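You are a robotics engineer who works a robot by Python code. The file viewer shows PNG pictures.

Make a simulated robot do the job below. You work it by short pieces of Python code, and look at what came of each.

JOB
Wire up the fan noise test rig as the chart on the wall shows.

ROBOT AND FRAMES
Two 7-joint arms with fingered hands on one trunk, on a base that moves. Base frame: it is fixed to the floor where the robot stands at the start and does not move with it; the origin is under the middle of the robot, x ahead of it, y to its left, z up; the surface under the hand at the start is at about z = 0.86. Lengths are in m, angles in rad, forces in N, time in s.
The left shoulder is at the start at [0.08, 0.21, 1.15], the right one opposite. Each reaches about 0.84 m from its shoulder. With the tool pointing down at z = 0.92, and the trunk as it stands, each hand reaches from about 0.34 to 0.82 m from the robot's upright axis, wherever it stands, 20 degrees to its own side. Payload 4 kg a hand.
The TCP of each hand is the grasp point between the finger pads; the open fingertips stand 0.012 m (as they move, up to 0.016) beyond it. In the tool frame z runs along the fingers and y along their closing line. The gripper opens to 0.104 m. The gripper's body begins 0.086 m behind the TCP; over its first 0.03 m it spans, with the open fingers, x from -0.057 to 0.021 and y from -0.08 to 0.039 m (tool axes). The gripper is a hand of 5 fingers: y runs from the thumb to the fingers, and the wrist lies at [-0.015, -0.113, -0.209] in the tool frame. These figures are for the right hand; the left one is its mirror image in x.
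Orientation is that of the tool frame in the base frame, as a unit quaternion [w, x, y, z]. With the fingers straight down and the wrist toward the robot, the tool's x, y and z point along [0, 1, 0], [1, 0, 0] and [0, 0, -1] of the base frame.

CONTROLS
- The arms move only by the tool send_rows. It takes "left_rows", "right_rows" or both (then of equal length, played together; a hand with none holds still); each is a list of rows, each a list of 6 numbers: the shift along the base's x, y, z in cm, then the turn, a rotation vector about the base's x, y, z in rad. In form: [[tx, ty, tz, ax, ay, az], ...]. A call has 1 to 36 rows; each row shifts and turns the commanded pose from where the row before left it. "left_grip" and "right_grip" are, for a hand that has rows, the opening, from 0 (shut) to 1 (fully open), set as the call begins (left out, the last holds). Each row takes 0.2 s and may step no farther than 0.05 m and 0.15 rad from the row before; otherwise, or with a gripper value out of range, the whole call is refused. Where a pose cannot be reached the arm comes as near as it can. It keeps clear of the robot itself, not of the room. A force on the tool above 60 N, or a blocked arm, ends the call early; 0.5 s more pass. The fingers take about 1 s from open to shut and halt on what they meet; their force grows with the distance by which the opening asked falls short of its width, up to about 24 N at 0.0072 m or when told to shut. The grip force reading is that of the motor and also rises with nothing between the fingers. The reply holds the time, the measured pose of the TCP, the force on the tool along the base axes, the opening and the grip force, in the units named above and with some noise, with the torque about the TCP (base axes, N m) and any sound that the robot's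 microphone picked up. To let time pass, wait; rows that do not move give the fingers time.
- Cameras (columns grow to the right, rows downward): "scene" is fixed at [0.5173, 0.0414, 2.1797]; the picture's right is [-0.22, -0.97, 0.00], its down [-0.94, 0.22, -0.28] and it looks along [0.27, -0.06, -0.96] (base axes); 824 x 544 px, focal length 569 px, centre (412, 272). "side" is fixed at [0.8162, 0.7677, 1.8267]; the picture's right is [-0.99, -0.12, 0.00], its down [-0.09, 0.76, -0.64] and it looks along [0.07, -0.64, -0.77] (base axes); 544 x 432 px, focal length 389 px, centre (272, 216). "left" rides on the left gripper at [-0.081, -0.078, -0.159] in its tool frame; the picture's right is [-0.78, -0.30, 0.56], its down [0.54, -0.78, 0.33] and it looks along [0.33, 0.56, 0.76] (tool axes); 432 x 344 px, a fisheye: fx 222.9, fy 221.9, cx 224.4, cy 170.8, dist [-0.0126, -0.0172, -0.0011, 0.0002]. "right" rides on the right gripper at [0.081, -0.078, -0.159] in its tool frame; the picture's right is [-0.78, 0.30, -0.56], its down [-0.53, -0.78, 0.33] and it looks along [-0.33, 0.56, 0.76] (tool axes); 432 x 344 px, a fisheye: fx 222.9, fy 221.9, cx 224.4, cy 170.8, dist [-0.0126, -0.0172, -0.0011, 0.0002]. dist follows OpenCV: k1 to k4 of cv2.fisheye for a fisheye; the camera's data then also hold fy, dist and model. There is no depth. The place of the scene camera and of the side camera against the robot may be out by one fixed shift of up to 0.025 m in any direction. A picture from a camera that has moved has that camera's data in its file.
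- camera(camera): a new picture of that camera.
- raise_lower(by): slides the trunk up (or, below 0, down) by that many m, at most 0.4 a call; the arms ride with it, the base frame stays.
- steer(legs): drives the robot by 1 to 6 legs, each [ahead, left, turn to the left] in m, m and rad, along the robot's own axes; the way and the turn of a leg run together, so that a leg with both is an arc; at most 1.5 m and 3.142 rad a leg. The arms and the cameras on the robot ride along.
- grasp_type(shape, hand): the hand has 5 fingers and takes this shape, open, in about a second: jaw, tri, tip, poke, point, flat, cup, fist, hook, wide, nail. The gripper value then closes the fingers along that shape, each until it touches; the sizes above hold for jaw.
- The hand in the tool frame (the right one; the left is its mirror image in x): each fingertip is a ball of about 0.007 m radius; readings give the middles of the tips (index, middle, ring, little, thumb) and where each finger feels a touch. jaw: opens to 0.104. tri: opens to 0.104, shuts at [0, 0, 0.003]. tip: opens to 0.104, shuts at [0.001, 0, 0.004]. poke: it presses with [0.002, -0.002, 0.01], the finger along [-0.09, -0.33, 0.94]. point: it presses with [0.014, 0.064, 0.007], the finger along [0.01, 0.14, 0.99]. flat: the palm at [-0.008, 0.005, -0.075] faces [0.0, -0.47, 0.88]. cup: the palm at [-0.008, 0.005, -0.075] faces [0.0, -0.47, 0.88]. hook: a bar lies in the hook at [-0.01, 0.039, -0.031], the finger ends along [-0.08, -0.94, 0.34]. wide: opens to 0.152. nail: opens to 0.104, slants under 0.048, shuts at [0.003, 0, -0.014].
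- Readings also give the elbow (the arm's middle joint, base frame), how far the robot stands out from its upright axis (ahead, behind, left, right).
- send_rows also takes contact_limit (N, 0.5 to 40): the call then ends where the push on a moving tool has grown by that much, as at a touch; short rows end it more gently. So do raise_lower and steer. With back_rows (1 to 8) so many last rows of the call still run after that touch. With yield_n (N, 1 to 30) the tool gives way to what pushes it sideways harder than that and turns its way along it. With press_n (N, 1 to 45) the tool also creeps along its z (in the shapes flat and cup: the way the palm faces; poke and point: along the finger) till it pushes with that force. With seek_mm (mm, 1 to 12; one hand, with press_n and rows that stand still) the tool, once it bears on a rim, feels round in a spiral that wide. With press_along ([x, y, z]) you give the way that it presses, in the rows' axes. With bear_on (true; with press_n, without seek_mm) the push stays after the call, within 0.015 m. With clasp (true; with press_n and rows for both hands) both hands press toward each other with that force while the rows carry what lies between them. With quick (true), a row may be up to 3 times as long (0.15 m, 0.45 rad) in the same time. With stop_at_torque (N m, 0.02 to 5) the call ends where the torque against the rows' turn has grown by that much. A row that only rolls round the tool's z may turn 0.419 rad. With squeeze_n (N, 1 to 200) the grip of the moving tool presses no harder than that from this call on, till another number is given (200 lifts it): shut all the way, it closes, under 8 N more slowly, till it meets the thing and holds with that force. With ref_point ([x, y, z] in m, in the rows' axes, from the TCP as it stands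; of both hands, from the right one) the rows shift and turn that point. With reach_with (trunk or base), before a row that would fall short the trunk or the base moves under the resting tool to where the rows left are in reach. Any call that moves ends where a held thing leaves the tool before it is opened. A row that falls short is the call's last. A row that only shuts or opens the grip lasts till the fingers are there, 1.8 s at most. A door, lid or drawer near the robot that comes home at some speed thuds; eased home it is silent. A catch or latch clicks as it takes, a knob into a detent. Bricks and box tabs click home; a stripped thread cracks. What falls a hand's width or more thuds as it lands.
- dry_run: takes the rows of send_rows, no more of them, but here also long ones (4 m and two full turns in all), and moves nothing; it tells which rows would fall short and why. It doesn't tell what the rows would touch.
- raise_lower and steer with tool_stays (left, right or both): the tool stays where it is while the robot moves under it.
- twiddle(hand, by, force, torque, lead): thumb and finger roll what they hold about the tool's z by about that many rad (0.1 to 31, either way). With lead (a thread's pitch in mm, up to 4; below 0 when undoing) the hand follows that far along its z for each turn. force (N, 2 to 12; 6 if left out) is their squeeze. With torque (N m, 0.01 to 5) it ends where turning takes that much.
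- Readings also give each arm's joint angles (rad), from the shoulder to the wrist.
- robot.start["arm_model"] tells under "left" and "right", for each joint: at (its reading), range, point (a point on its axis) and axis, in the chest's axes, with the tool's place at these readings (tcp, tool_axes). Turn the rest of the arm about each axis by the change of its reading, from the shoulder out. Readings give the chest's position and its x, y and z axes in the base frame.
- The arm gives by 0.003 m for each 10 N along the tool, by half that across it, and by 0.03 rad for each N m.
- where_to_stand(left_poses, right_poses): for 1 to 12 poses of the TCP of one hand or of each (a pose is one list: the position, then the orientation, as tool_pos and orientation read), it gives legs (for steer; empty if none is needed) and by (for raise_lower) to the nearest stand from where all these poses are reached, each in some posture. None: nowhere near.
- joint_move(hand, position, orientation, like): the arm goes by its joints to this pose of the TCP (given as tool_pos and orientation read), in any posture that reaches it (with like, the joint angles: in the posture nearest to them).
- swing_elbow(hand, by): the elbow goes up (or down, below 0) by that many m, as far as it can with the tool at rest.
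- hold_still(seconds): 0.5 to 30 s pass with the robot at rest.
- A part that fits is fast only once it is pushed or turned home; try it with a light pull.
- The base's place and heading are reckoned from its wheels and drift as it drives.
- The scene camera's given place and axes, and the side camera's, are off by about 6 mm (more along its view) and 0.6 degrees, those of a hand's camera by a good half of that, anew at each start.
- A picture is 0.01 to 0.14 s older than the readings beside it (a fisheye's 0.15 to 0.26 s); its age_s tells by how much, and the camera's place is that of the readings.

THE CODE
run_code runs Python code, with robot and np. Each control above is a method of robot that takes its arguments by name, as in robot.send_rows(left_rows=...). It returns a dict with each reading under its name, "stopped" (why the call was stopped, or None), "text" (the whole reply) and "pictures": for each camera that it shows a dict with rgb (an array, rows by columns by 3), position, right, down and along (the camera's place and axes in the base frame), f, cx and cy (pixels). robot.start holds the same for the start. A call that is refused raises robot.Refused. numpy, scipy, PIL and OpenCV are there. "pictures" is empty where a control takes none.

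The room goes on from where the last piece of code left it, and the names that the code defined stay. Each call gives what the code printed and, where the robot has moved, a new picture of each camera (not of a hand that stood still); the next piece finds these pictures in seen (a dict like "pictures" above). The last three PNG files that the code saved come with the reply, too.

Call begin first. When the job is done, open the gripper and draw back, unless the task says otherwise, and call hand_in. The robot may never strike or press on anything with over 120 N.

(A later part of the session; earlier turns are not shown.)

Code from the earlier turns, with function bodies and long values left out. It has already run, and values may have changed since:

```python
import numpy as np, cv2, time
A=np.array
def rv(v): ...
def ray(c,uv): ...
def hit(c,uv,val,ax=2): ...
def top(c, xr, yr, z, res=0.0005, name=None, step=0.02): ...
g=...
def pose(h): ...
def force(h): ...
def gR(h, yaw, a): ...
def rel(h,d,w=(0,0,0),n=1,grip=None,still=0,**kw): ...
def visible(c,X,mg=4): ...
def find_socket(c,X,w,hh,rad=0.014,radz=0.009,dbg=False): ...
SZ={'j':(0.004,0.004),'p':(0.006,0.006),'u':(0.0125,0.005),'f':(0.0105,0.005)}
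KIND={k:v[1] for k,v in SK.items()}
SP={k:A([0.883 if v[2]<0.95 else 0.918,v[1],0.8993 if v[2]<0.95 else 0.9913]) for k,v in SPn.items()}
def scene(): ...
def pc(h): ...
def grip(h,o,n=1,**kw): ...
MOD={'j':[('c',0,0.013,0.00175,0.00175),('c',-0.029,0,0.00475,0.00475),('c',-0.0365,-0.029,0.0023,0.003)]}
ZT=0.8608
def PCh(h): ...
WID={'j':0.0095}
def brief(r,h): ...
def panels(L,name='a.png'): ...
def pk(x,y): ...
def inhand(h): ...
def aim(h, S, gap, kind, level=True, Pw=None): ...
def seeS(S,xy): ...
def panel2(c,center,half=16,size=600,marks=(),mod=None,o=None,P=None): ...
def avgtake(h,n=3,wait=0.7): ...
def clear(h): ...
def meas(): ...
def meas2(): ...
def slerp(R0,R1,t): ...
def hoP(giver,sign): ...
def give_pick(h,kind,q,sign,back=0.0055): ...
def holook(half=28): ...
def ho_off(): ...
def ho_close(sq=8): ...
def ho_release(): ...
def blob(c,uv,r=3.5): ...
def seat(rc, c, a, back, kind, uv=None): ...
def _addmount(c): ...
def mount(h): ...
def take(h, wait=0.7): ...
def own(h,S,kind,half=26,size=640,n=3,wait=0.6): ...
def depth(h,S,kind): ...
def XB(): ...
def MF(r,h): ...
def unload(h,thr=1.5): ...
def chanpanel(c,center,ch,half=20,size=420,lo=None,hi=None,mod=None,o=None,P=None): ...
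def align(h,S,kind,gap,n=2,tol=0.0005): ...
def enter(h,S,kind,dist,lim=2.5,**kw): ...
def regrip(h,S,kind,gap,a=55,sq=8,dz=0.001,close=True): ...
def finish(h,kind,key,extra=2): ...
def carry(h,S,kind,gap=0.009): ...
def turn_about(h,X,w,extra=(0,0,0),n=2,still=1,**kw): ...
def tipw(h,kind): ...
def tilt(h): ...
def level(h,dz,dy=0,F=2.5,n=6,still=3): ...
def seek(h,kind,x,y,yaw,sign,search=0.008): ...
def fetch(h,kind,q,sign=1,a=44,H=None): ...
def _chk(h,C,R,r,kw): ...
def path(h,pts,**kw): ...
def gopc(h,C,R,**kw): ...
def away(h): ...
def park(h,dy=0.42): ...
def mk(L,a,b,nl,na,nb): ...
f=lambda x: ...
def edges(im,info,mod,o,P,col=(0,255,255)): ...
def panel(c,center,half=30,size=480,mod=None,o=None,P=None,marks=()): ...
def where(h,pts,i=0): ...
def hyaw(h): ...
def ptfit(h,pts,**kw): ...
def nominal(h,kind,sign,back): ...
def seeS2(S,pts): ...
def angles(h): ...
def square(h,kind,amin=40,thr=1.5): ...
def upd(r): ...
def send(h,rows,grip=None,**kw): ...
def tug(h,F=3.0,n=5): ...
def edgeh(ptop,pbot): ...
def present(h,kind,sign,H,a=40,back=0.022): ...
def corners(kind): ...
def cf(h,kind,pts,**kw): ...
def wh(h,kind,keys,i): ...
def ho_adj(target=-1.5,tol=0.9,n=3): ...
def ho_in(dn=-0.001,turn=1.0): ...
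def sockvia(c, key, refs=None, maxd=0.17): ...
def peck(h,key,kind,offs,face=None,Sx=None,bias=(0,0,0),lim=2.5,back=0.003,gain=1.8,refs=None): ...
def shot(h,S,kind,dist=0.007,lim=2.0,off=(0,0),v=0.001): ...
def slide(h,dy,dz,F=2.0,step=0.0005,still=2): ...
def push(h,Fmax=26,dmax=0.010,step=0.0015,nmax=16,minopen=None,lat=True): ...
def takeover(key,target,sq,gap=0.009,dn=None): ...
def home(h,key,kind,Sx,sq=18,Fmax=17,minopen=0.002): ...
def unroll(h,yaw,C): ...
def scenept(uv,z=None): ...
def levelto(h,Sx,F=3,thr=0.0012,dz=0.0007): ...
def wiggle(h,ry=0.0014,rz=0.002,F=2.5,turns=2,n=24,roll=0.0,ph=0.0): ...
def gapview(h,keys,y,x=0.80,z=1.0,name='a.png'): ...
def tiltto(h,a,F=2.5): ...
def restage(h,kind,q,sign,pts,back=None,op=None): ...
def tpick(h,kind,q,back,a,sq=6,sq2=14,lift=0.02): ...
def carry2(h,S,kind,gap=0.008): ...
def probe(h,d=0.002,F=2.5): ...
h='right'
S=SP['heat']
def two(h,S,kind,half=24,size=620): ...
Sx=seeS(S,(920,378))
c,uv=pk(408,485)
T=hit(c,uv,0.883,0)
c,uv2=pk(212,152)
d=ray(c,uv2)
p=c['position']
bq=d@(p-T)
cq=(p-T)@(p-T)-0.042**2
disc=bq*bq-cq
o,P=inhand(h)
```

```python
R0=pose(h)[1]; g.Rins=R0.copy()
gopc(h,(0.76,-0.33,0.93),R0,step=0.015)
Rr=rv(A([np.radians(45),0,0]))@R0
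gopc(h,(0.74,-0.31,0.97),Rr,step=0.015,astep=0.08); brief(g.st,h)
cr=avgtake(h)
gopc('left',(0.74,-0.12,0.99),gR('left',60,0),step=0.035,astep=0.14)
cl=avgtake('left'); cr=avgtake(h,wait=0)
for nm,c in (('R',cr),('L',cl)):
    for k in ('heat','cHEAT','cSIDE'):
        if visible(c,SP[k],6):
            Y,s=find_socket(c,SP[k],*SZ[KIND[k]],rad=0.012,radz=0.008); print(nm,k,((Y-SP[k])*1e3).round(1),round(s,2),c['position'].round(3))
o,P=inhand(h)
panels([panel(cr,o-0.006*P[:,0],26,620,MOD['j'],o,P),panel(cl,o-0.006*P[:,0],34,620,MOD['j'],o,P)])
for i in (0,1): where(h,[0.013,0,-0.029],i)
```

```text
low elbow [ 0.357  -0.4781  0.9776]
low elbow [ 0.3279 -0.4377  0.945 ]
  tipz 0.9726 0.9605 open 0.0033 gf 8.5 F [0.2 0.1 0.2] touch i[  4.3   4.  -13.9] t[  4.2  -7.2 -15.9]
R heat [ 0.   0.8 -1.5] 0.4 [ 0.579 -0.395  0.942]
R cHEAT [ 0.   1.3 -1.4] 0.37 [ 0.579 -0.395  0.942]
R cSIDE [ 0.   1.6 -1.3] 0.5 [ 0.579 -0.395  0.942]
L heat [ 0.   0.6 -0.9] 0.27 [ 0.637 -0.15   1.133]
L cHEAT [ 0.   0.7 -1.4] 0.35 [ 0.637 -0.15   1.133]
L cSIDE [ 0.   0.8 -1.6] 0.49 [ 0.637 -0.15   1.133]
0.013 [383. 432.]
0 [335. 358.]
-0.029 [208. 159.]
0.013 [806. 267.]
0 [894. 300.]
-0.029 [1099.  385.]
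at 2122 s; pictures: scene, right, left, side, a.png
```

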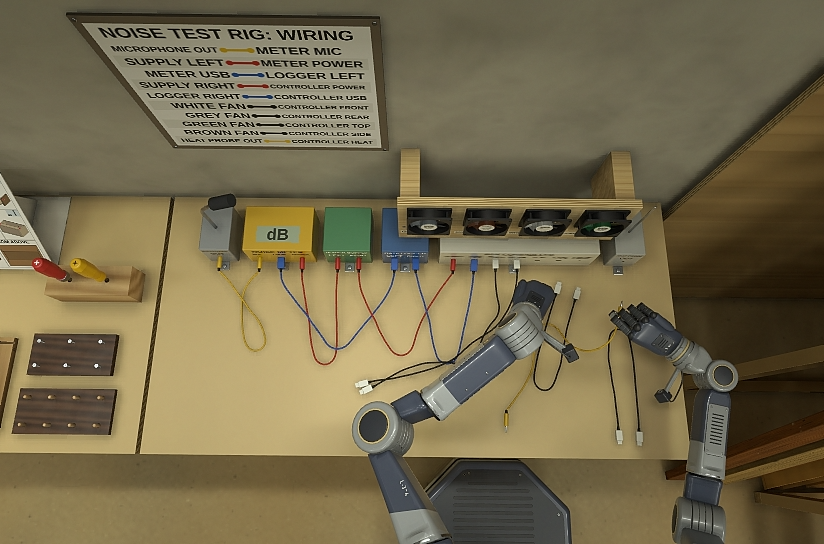

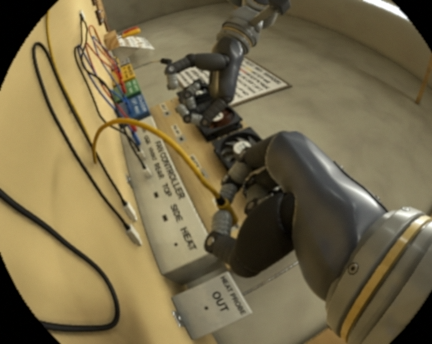

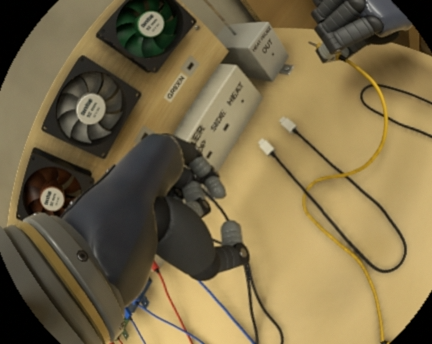

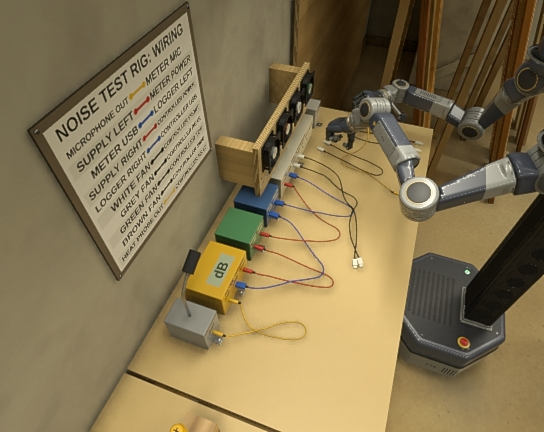

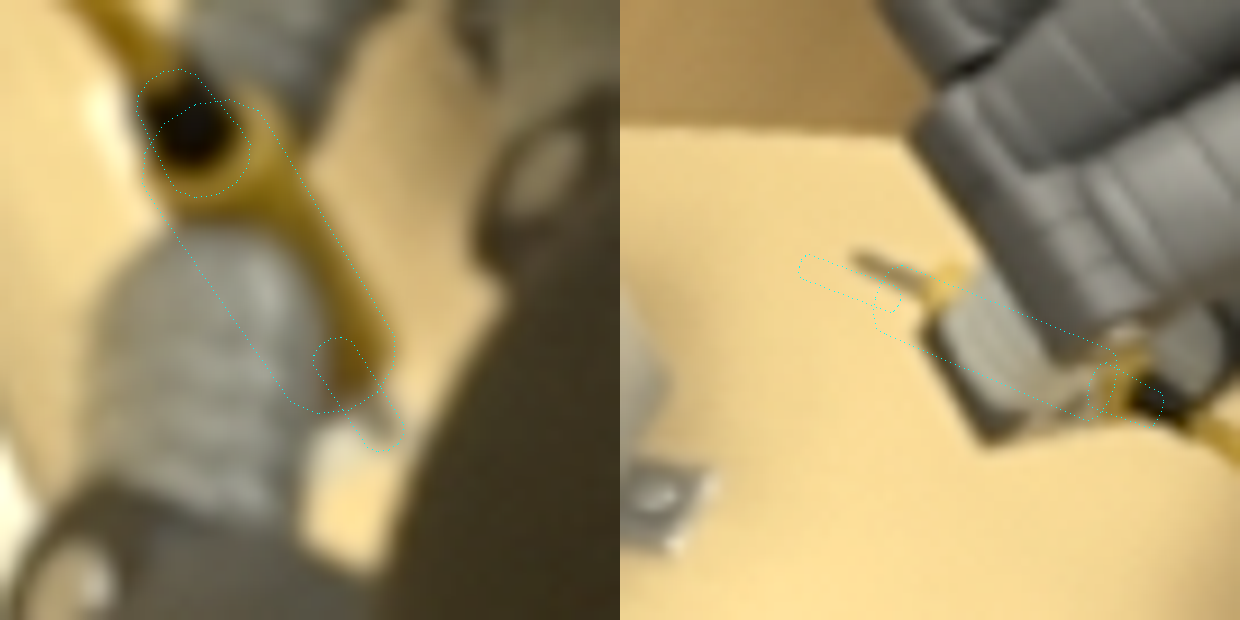

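```python
ptfit(h,[(0.013,(388,425)),(0,(330,352)),(-0.029,(203,150)),(0.013,(850,257)),(0,(932,291)),(-0.029,(1135,388))],sp=(0.006,0.003,0.003),sa=(10,10))
o,P=inhand(h); print('pinch in plug',(P.T@(pc(h)-o)*1e3).round(1))
panels([panel(cr,o-0.006*P[:,0],26,620,MOD['j'],o,P),panel(cl,o-0.006*P[:,0],34,620,MOD['j'],o,P)],'b.png')
gopc('left',(0.66,0.05,1.05),gR('left',45,10),step=0.04,astep=0.14)
Ct,Rt=aim(h,S,0.009,'j'); print('tilt at aim',np.degrees(np.arcsin(Rt[0,2])))
gopc(h,(0.78,-0.345,0.925),Rt,step=0.015,astep=0.08); co=carry2(h,S,'j',gap=0.009); print(angles(h),tilt(h))
where(h,[0.013,0,-0.029],0); where(h,[0.013,0],1)
```

```text
pt fit shift [-4.3 -1.5  1.7] pitch,yaw,roll [-1.1  0.   0. ] res px [ 0.2  0.4  0.8  0.1 -0.2 -0.2 -0.6  0.5  0.1  0.6  0.4  0. ]
pinch in plug [-19.5   2.7  -0.5]
tilt at aim 33.51805141125418
tip-socket mm [-8.7  1.   0.6]
  tipz 0.8969 0.8998 open 0.0026 gf 9.0 F [ 0.7  0.5 -0.4] touch i[  4.8   2.5 -13.5] t[  3.9  -7.  -15.8]
[ 0.1  0.  -0.4] 33.59298086551595
0.013 [416. 455.]
0 [362. 377.]
-0.029 [220. 165.]
0.013 [978. 343.]
0 [878. 196.]
at 2129 s; pictures: scene, right, left, side, b.png, a.png
```

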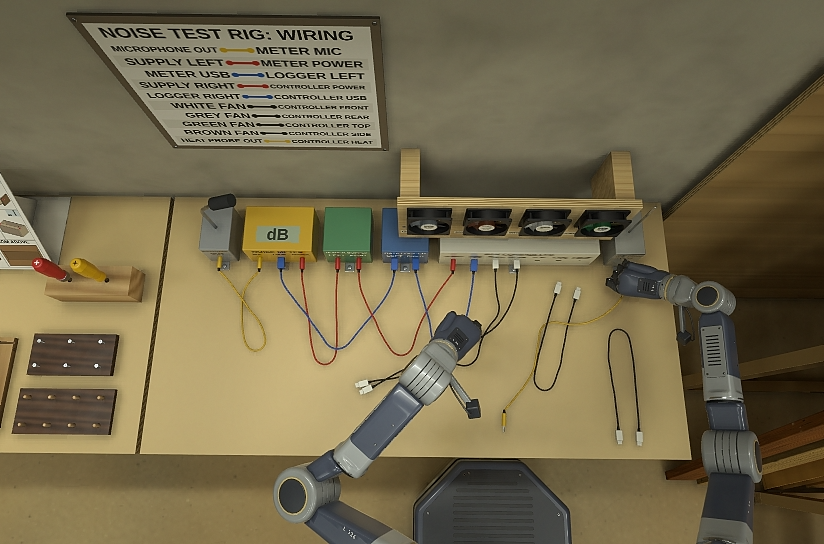

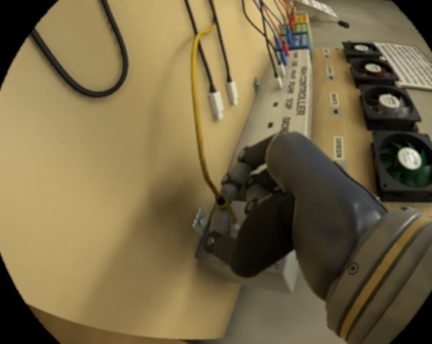

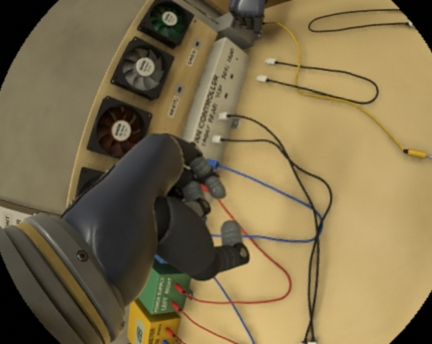

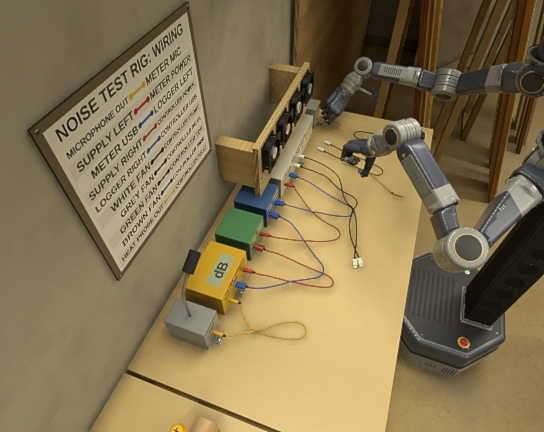

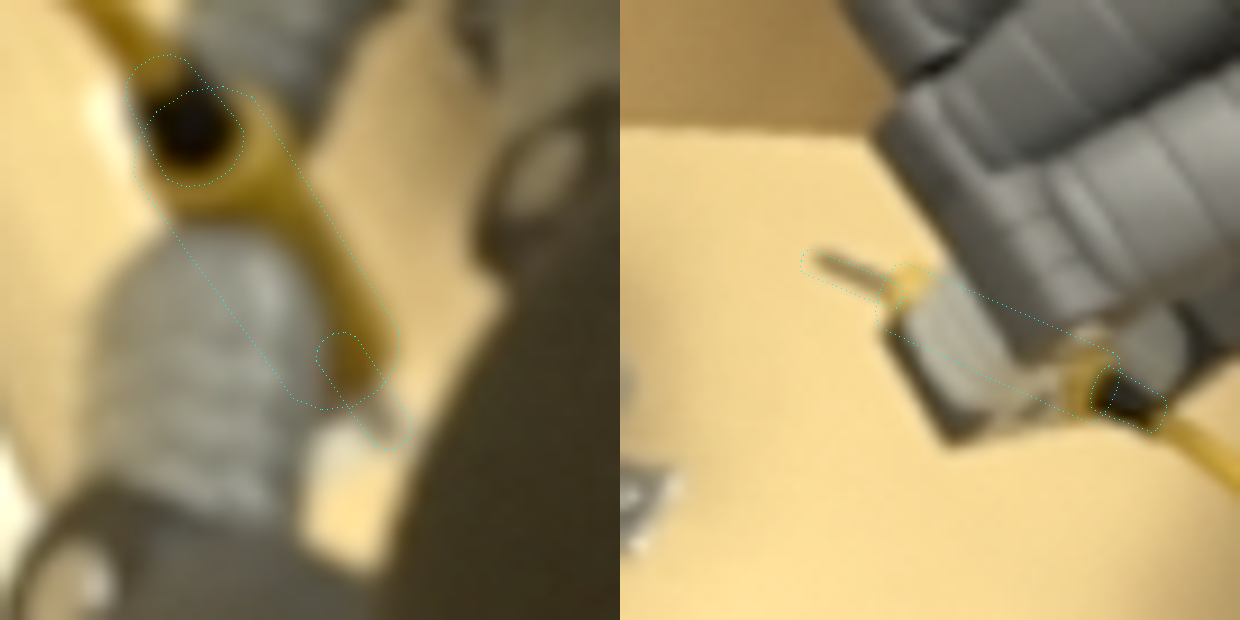

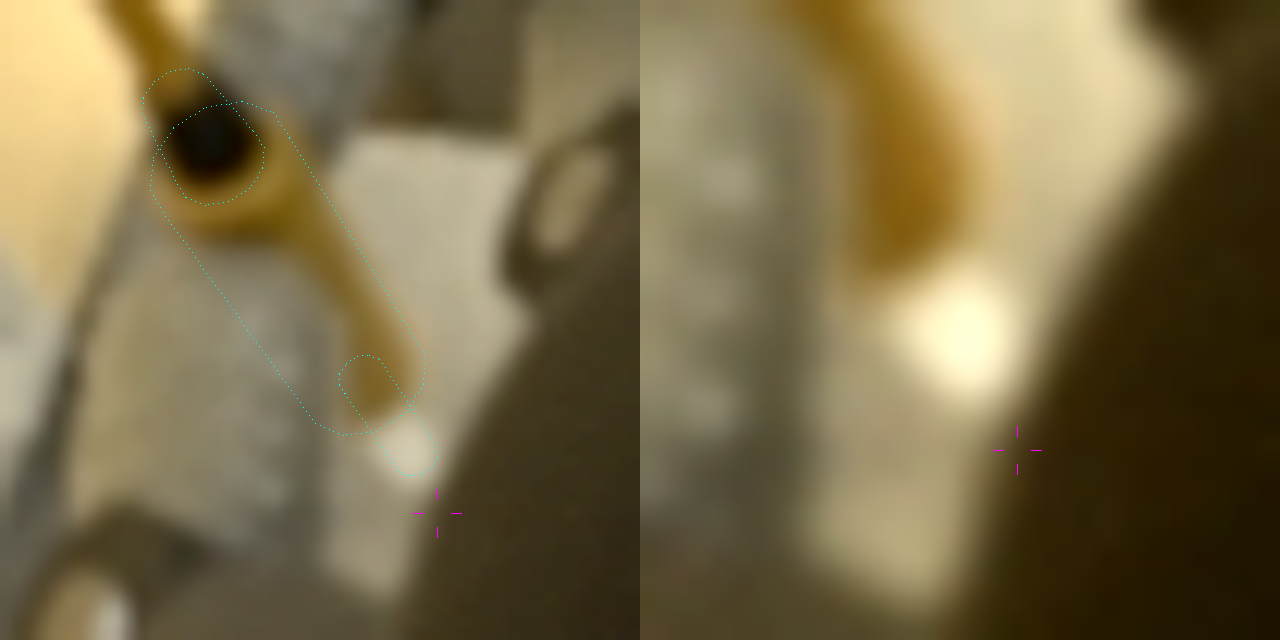

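```python
ptfit(h,[(-0.029,(220,168)),(0.013,(968,345))],sp=(0.0005,0.0008,0.0008),sa=(3,3))
turn_about(h,tipw(h,'j'),[0,-np.radians(4),0],extra=(0.001,-0.004,0.003),n=2)
co=own(h,S,'j',n=4); where(h,[0.013,0,-0.029],0); where(h,[0.013,0],1)
```

```text
pt fit shift [ 0.  -0.2 -0. ] pitch,yaw,roll [0.6 0.1 0. ] res px [-0.  -0.1  0.  -0. ]
tip-socket mm [-7.2 -4.4  3.4]
0.013 [411. 456.]
0 [359. 378.]
-0.029 [220. 167.]
0.013 [969. 322.]
0 [872. 177.]
at 2130 s; pictures: scene, right, side, a.png
```

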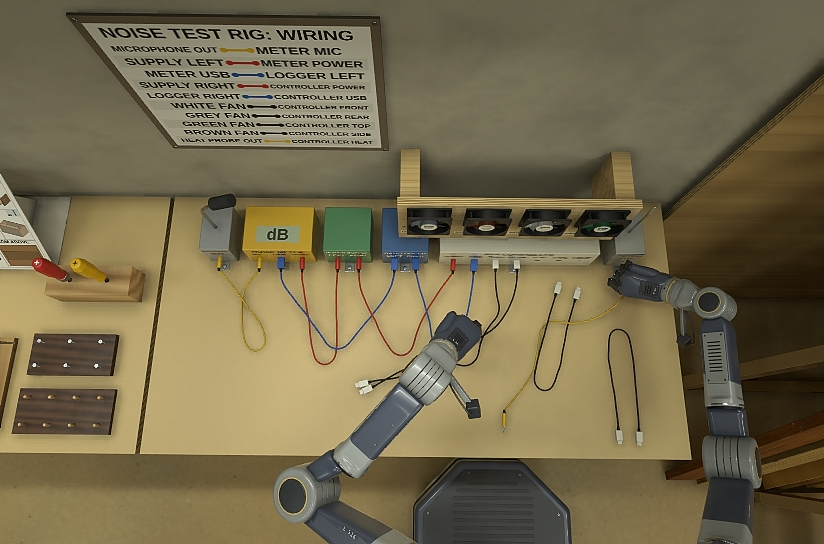

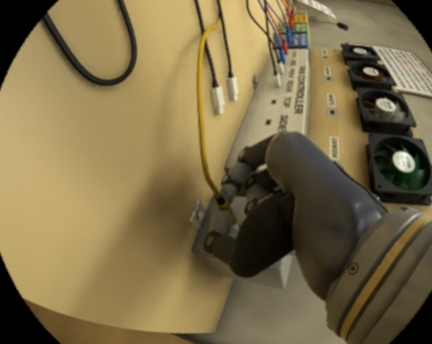

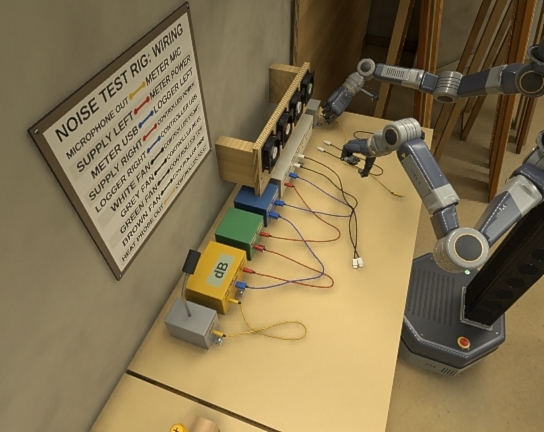

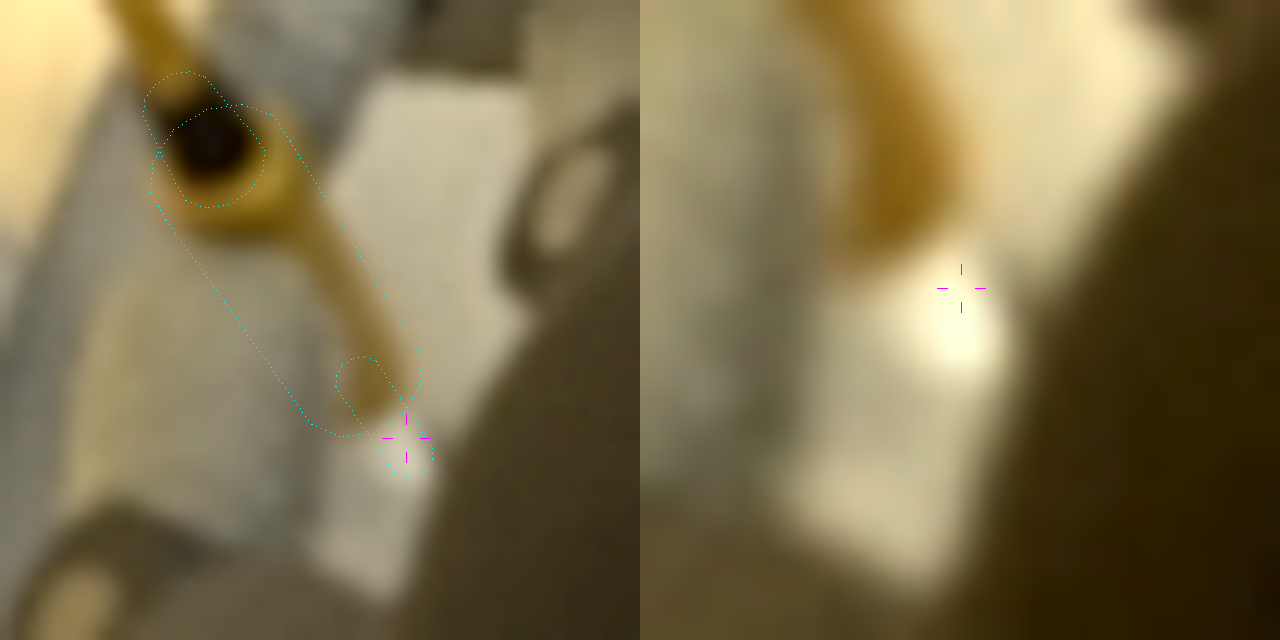

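```python
rel(h,[0.001,0.0042,0.0025],n=2,still=1)
co=own(h,S,'j',n=4); where(h,[0.013,0,-0.029],0); where(h,[0.013,0],1)
```

```text
tip-socket mm [-6.9  1.3  5.2]
0.013 [411. 456.]
0 [359. 378.]
-0.029 [220. 167.]
0.013 [969. 322.]
0 [872. 177.]
at 2131 s; pictures: scene, right, side, a.png
```

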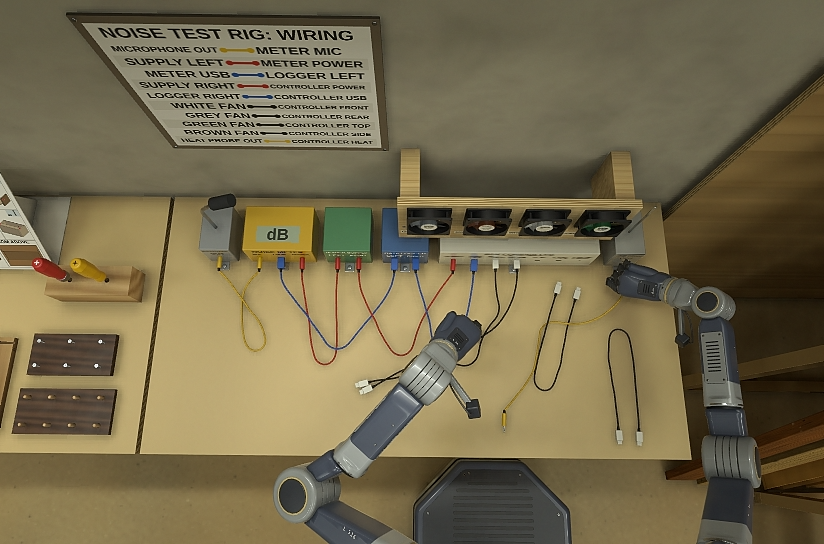

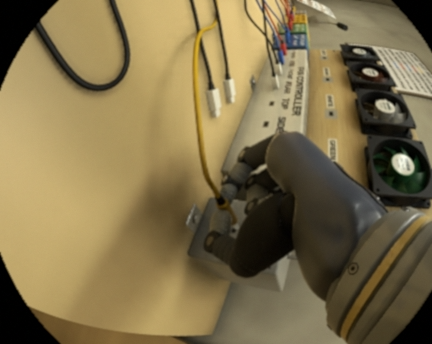

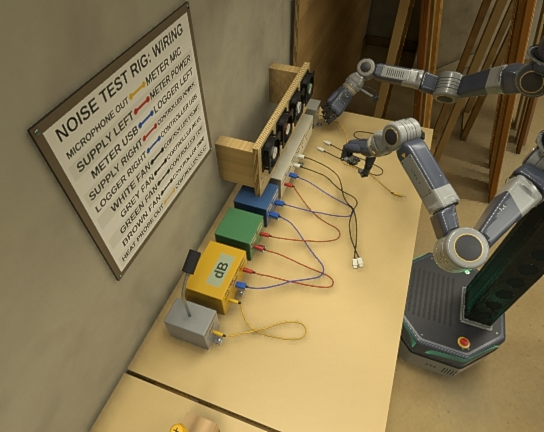

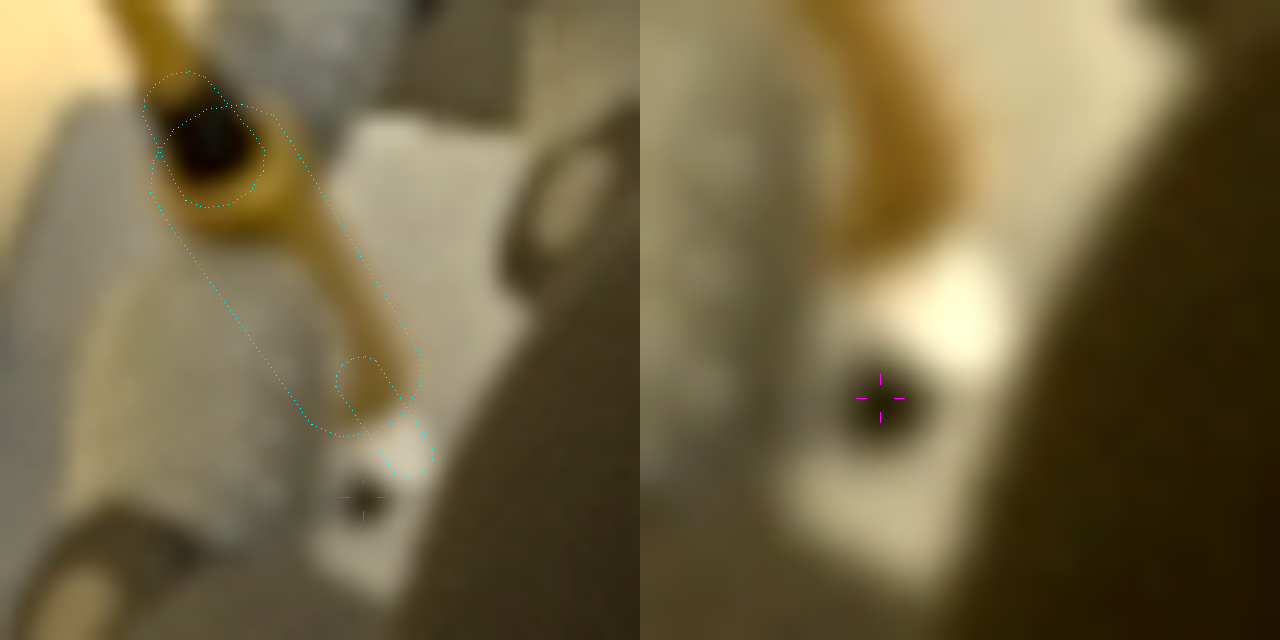

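```python
Sx=seeS(S,(883,403))
ptfit(h,[(-0.029,(220,168)),(0.013,(964,322))],sp=(0.0005,0.0008,0.0008),sa=(3,3))
shot(h,Sx,'j',dist=0.008); slide(h,0,0,F=2.5,still=4); d=depth(h,Sx,'j'); print(d)
co=own(h,Sx,'j'); brief(g.st,h)
```

```text
socket seen off by [ 0.  -0.2  0.2]
pt fit shift [ 0. -0. -0.] pitch,yaw,roll [0.3 0.  0. ] res px [ 0. -0.  0.  0.]
offset [-6.9  1.4  4.9]
depth [ 4.9 -0.1 -0.6] F [ 0.4  0.9 -0.1] touch pinch [-27.6   2.8  -3. ]
slide moved [ 0.6 -1.9  0.7] F [-2.2  0.6 -0.5] None
[ 5.5 -2.   0. ]
tip-socket mm [ 5.5 -2.   0. ]
  tipz 0.8947 0.8981 open 0.0030 gf 8.9 F [-2.9  1.  -0.2] touch i[  4.4   2.2 -14.2] t[  4.4  -7.2 -15.7]
at 2137 s; pictures: scene, right, side, a.png
```

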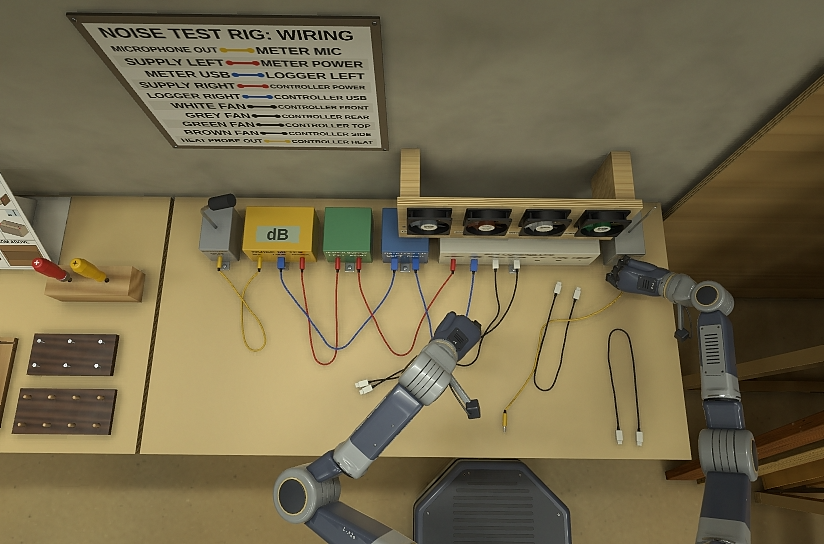

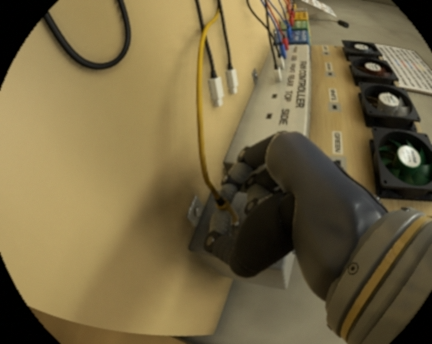

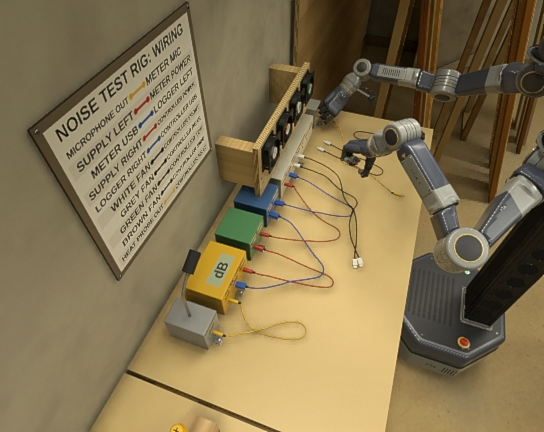

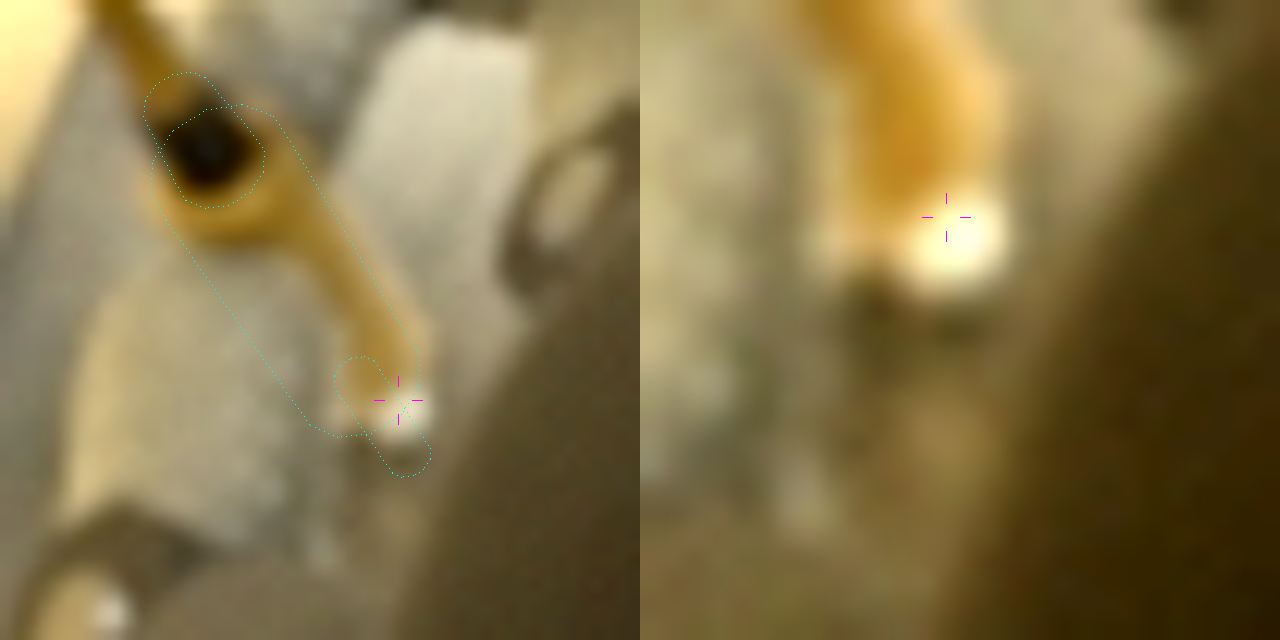

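```python
levelto(h,Sx,F=3); print(((pc(h)-Sx)*1e3).round(1))
tiltto(h,52,F=3); print(((pc(h)-Sx)*1e3).round(1),force(h).round(1))
slide(h,0,0,F=4,still=4); brief(g.st,h); print(((pc(h)-Sx)*1e3).round(1))
c=avgtake(h); o=Sx-[0.006,0,0]; panels([panel(c,o-[0.01,0,0],26,640,MOD['j'],o,np.eye(3),[Sx])])
```

```text
slide moved [1.5 3.4 1.2] F [-1.6  0.   0.5] None
[-25.5   4.2  -1. ]
[-24.2   2.8  -0.9] [-2.   1.4 -0.4]
slide moved [1.1 1.4 0.6] F [-3.4  0.5  0.1] None
  tipz 0.8966 0.8988 open 0.0028 gf 9.0 F [-3.4  0.5  0.1] touch i[  2.4   1.9 -13.8] t[  3.3  -6.6 -17. ]
[-23.1   4.2  -0.3]
at 2143 s; pictures: scene, right, side, a.png
```

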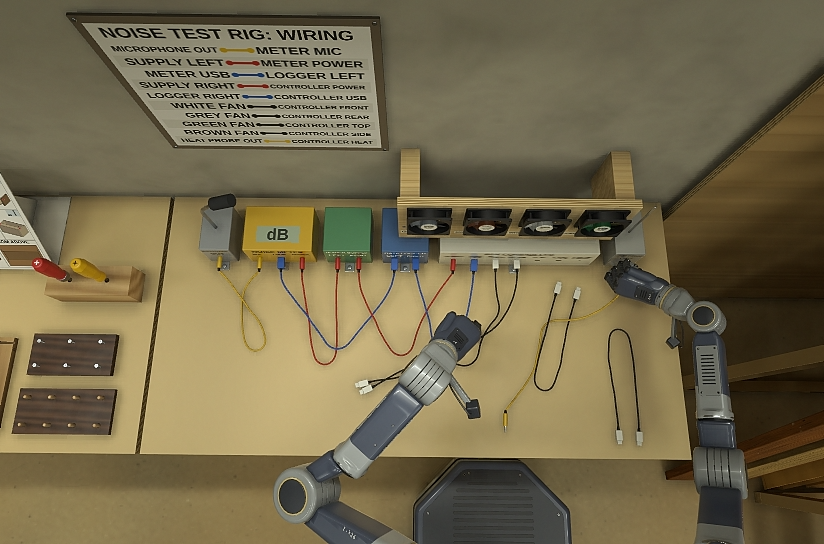

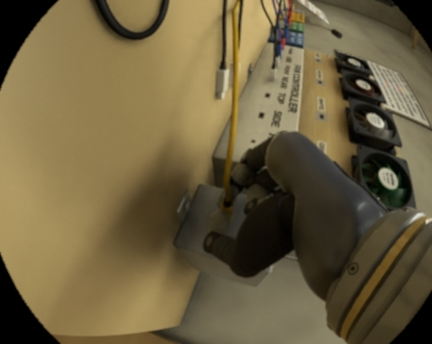

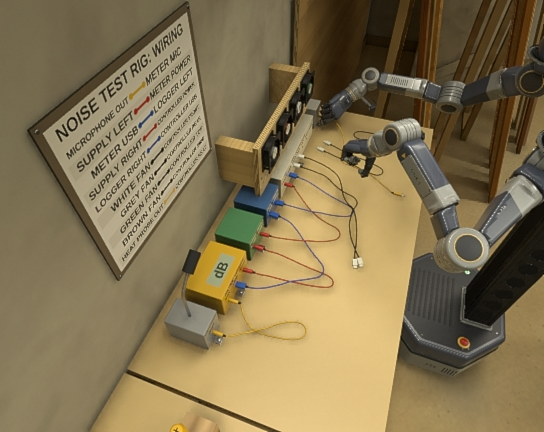

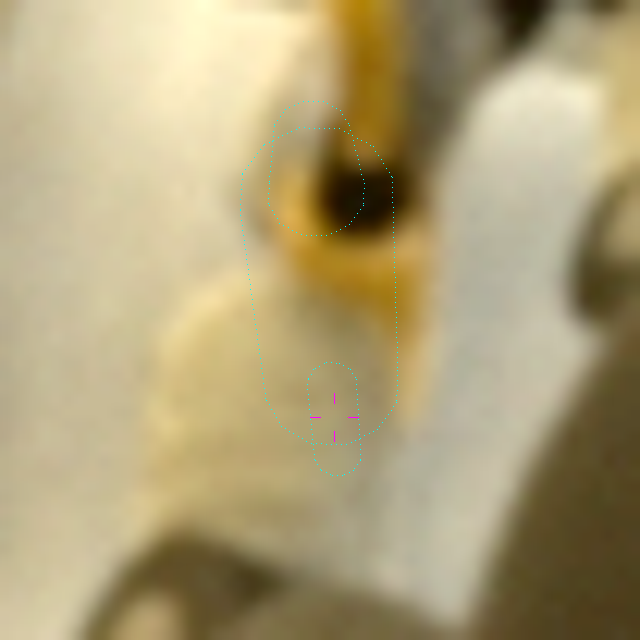

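```python
slide(h,-0.0008,-0.0012,F=4)
grip(h,0,1,squeeze_n=14); ok=push(h,Fmax=14,dmax=0.008,nmax=10,minopen=0.0012); print(ok,((pc(h)-Sx)*1e3).round(1)); brief(g.st,h)
c=avgtake(h); o=Sx-[0.000,0,0]; panels([panel(c,o-[0.016,0,0],26,640,MOD['j'],o,np.eye(3),[Sx])])
```

```text
slide moved [-0.  -1.9 -2.7] F [-4.   0.7  1.1] None
push mm:N -0.1:5 0.6:7 2.6:4 | lat [-0.4 -2.9] [ 0.1 -0.4] open 0.0000 
False [-19.4   2.8  -5. ]
  tipz 0.8930 0.8942 open 0.0000 gf 14.3 F [-2.  -0.1 -1.4] touch i[  3.4  -1.6 -13.2] t[  4.7  -4.5 -13.3]
at 2150 s; pictures: scene, right, side, a.png
```

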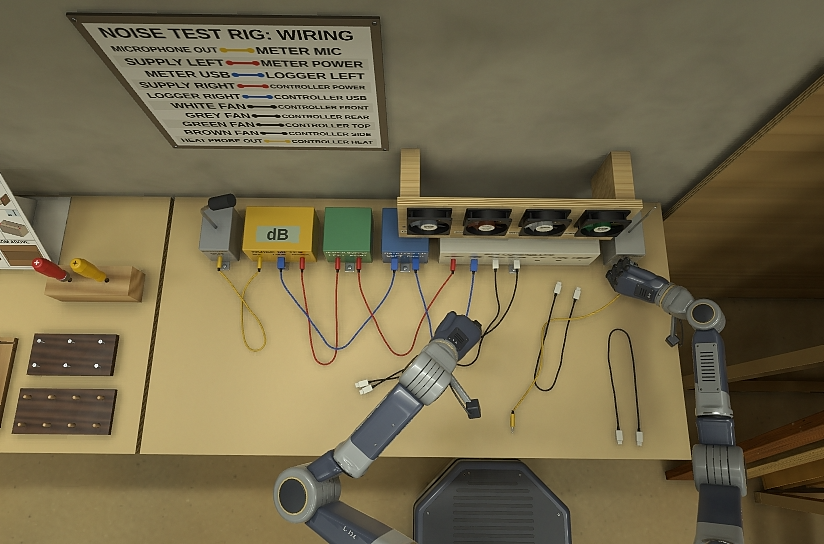

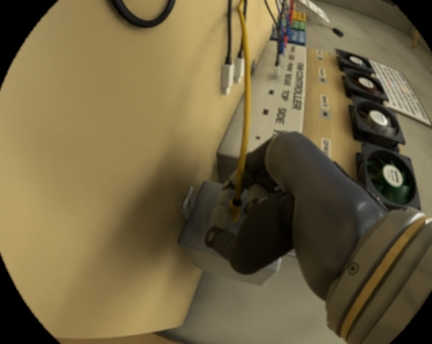

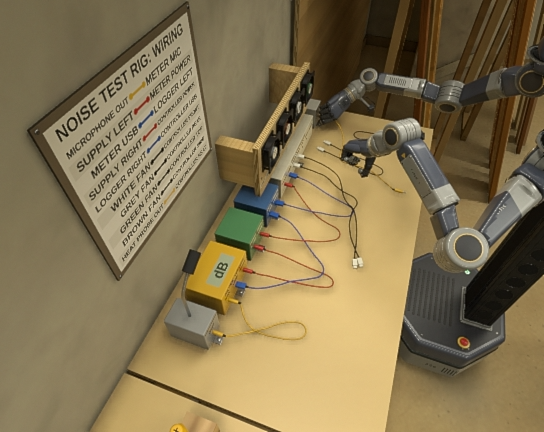

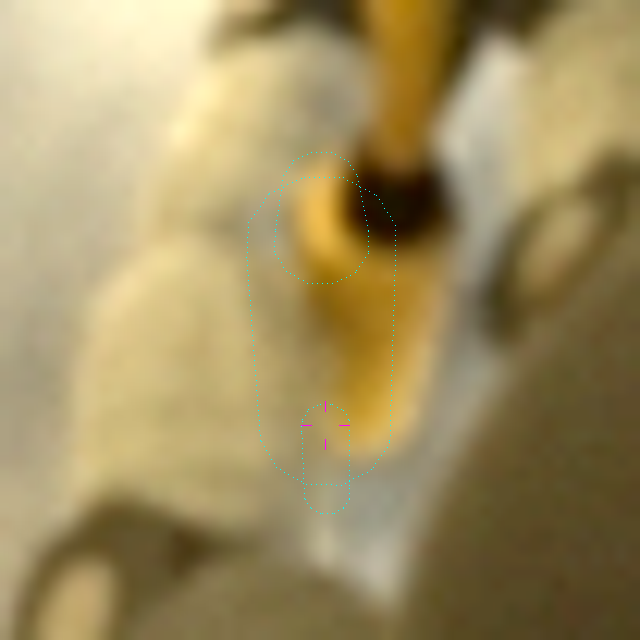

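```python
unload(h); grip(h,(WID['j']+0.011)/0.104,3); brief(g.st,h)
c=regrip(h,Sx,'j',0.0055,close=False); brief(g.st,h); print(((pc(h)-Sx)*1e3).round(1))
```

```text
tipz 0.8977 0.8994 open 0.0218 gf 0.1 F [-0.  -0.3 -0.8] touch i[  2.2  -2.  -12.4] t[  3.2  -4.2 -11.5]
  tipz 0.9000 0.9013 open 0.0218 gf 0.0 F [-0.7  0.3  0.2] touch i[  2.2  -2.  -12.4] t[  3.2  -4.2 -11.5]
[-42.2   1.3   0.8]
at 2160 s; pictures: scene, right, side, a.png
```

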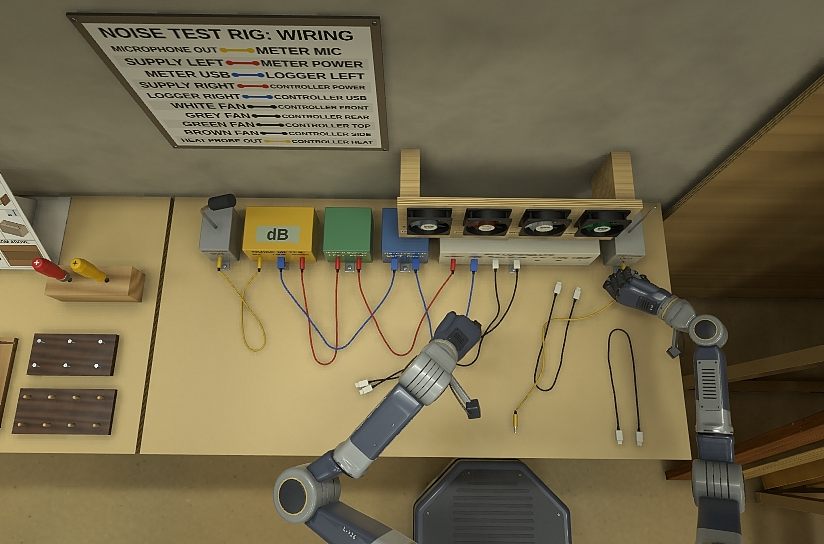

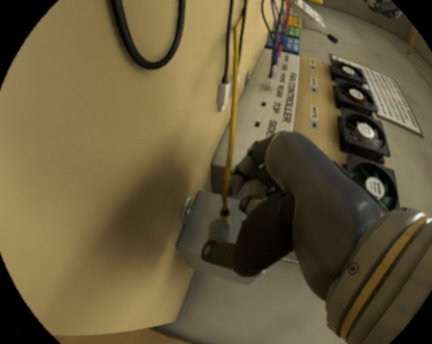

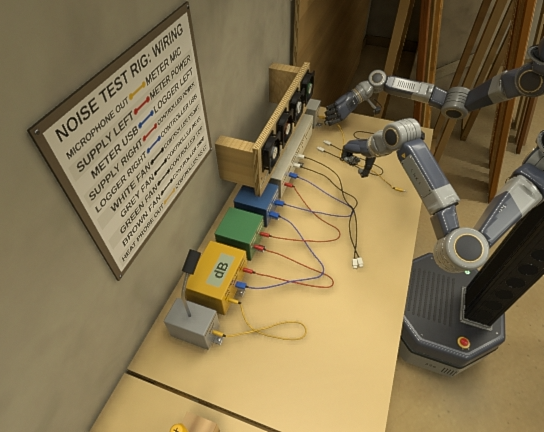

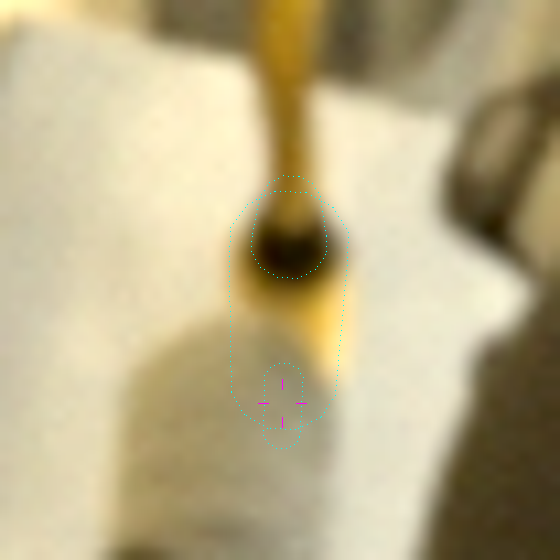

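```python
r=grip(h,0,5,squeeze_n=8); brief(r,h)
ok=push(h,Fmax=18,dmax=0.014,nmax=16); print(ok,((pc(h)-Sx)*1e3).round(1)); brief(g.st,h)
c=avgtake(h); o=Sx-[0.000,0,0]; panels([panel(c,o-[0.016,0,0],26,640,MOD['j'],o,np.eye(3),[Sx])])
```

```text
tipz 0.8982 0.9007 open 0.0009 gf 8.0 F [-0.7  0.3 -0.2] touch i[-0.1  0.4 -8.1] t[ 0.  -6.6 -8.8]
   >> heard: snap
push mm:N 0.1:3 0.4:5 2.0:6 3.3:8 4.5:10 6.4:8 7.6:8 | lat [ 0.9 -0.2] [1.  0.1] open 0.0024 
True [-34.6   2.4   0.5]
  tipz 0.8979 0.9006 open 0.0024 gf 7.9 F [-7.4  0.9  0.4] touch i[ 0.3  0.9 -8.4] t[ -1.   -5.7 -10.5]
at 2170 s; pictures: scene, right, side, a.png
```

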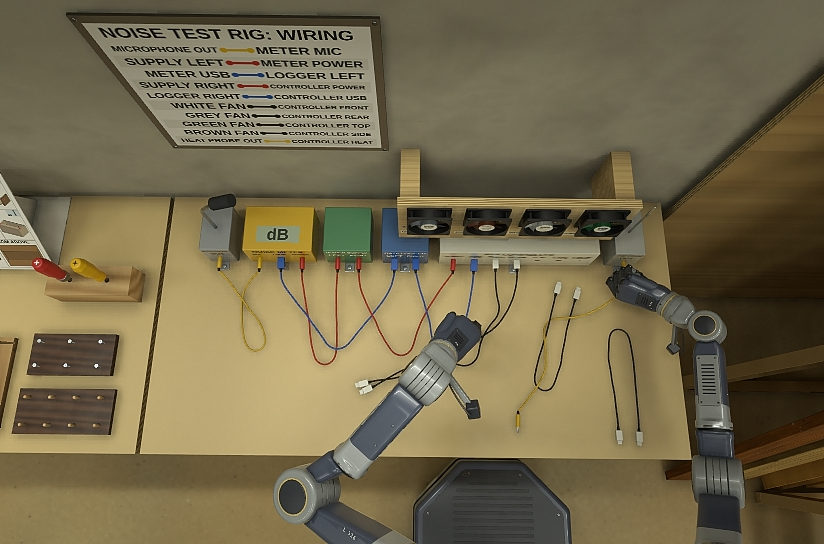

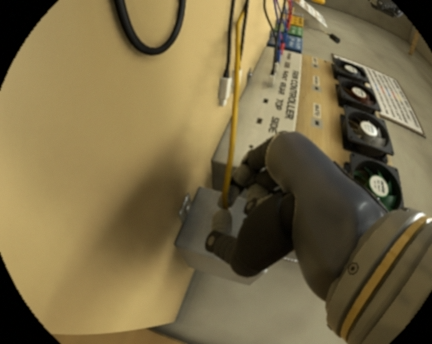

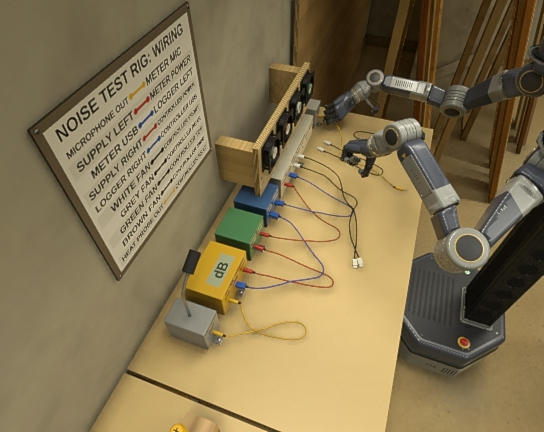

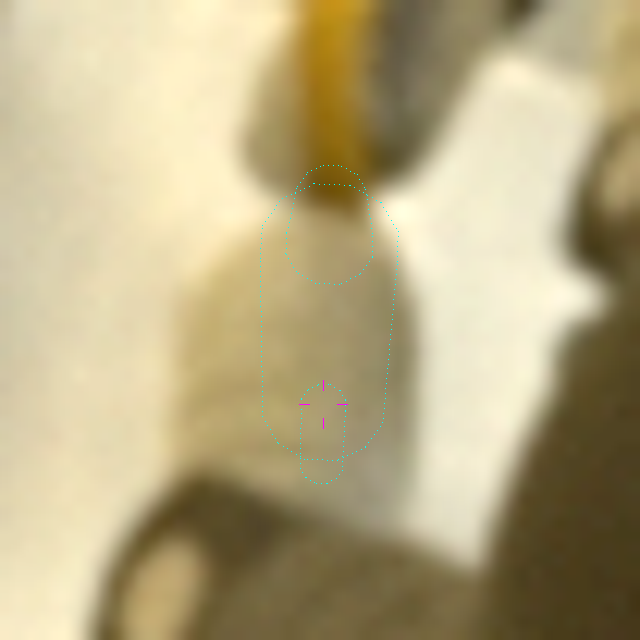

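```python
finish(h,'j','heat',extra=1); park('right',0.40)
gopc('left',(0.6,0.2,1.08),gR('left',30,20),step=0.04,astep=0.14)
top(scene(),(0.42,0.96),(-0.5,0.4),ZT+0.004,res=0.0008,name='a.png',step=0.05)
```

```text
push mm:N -0.3:10 | lat [ 0.2 -1.4] [ 1.7 -0.5] open 0.0024
at 2182 s; pictures: scene, right, left, side, a.png
```

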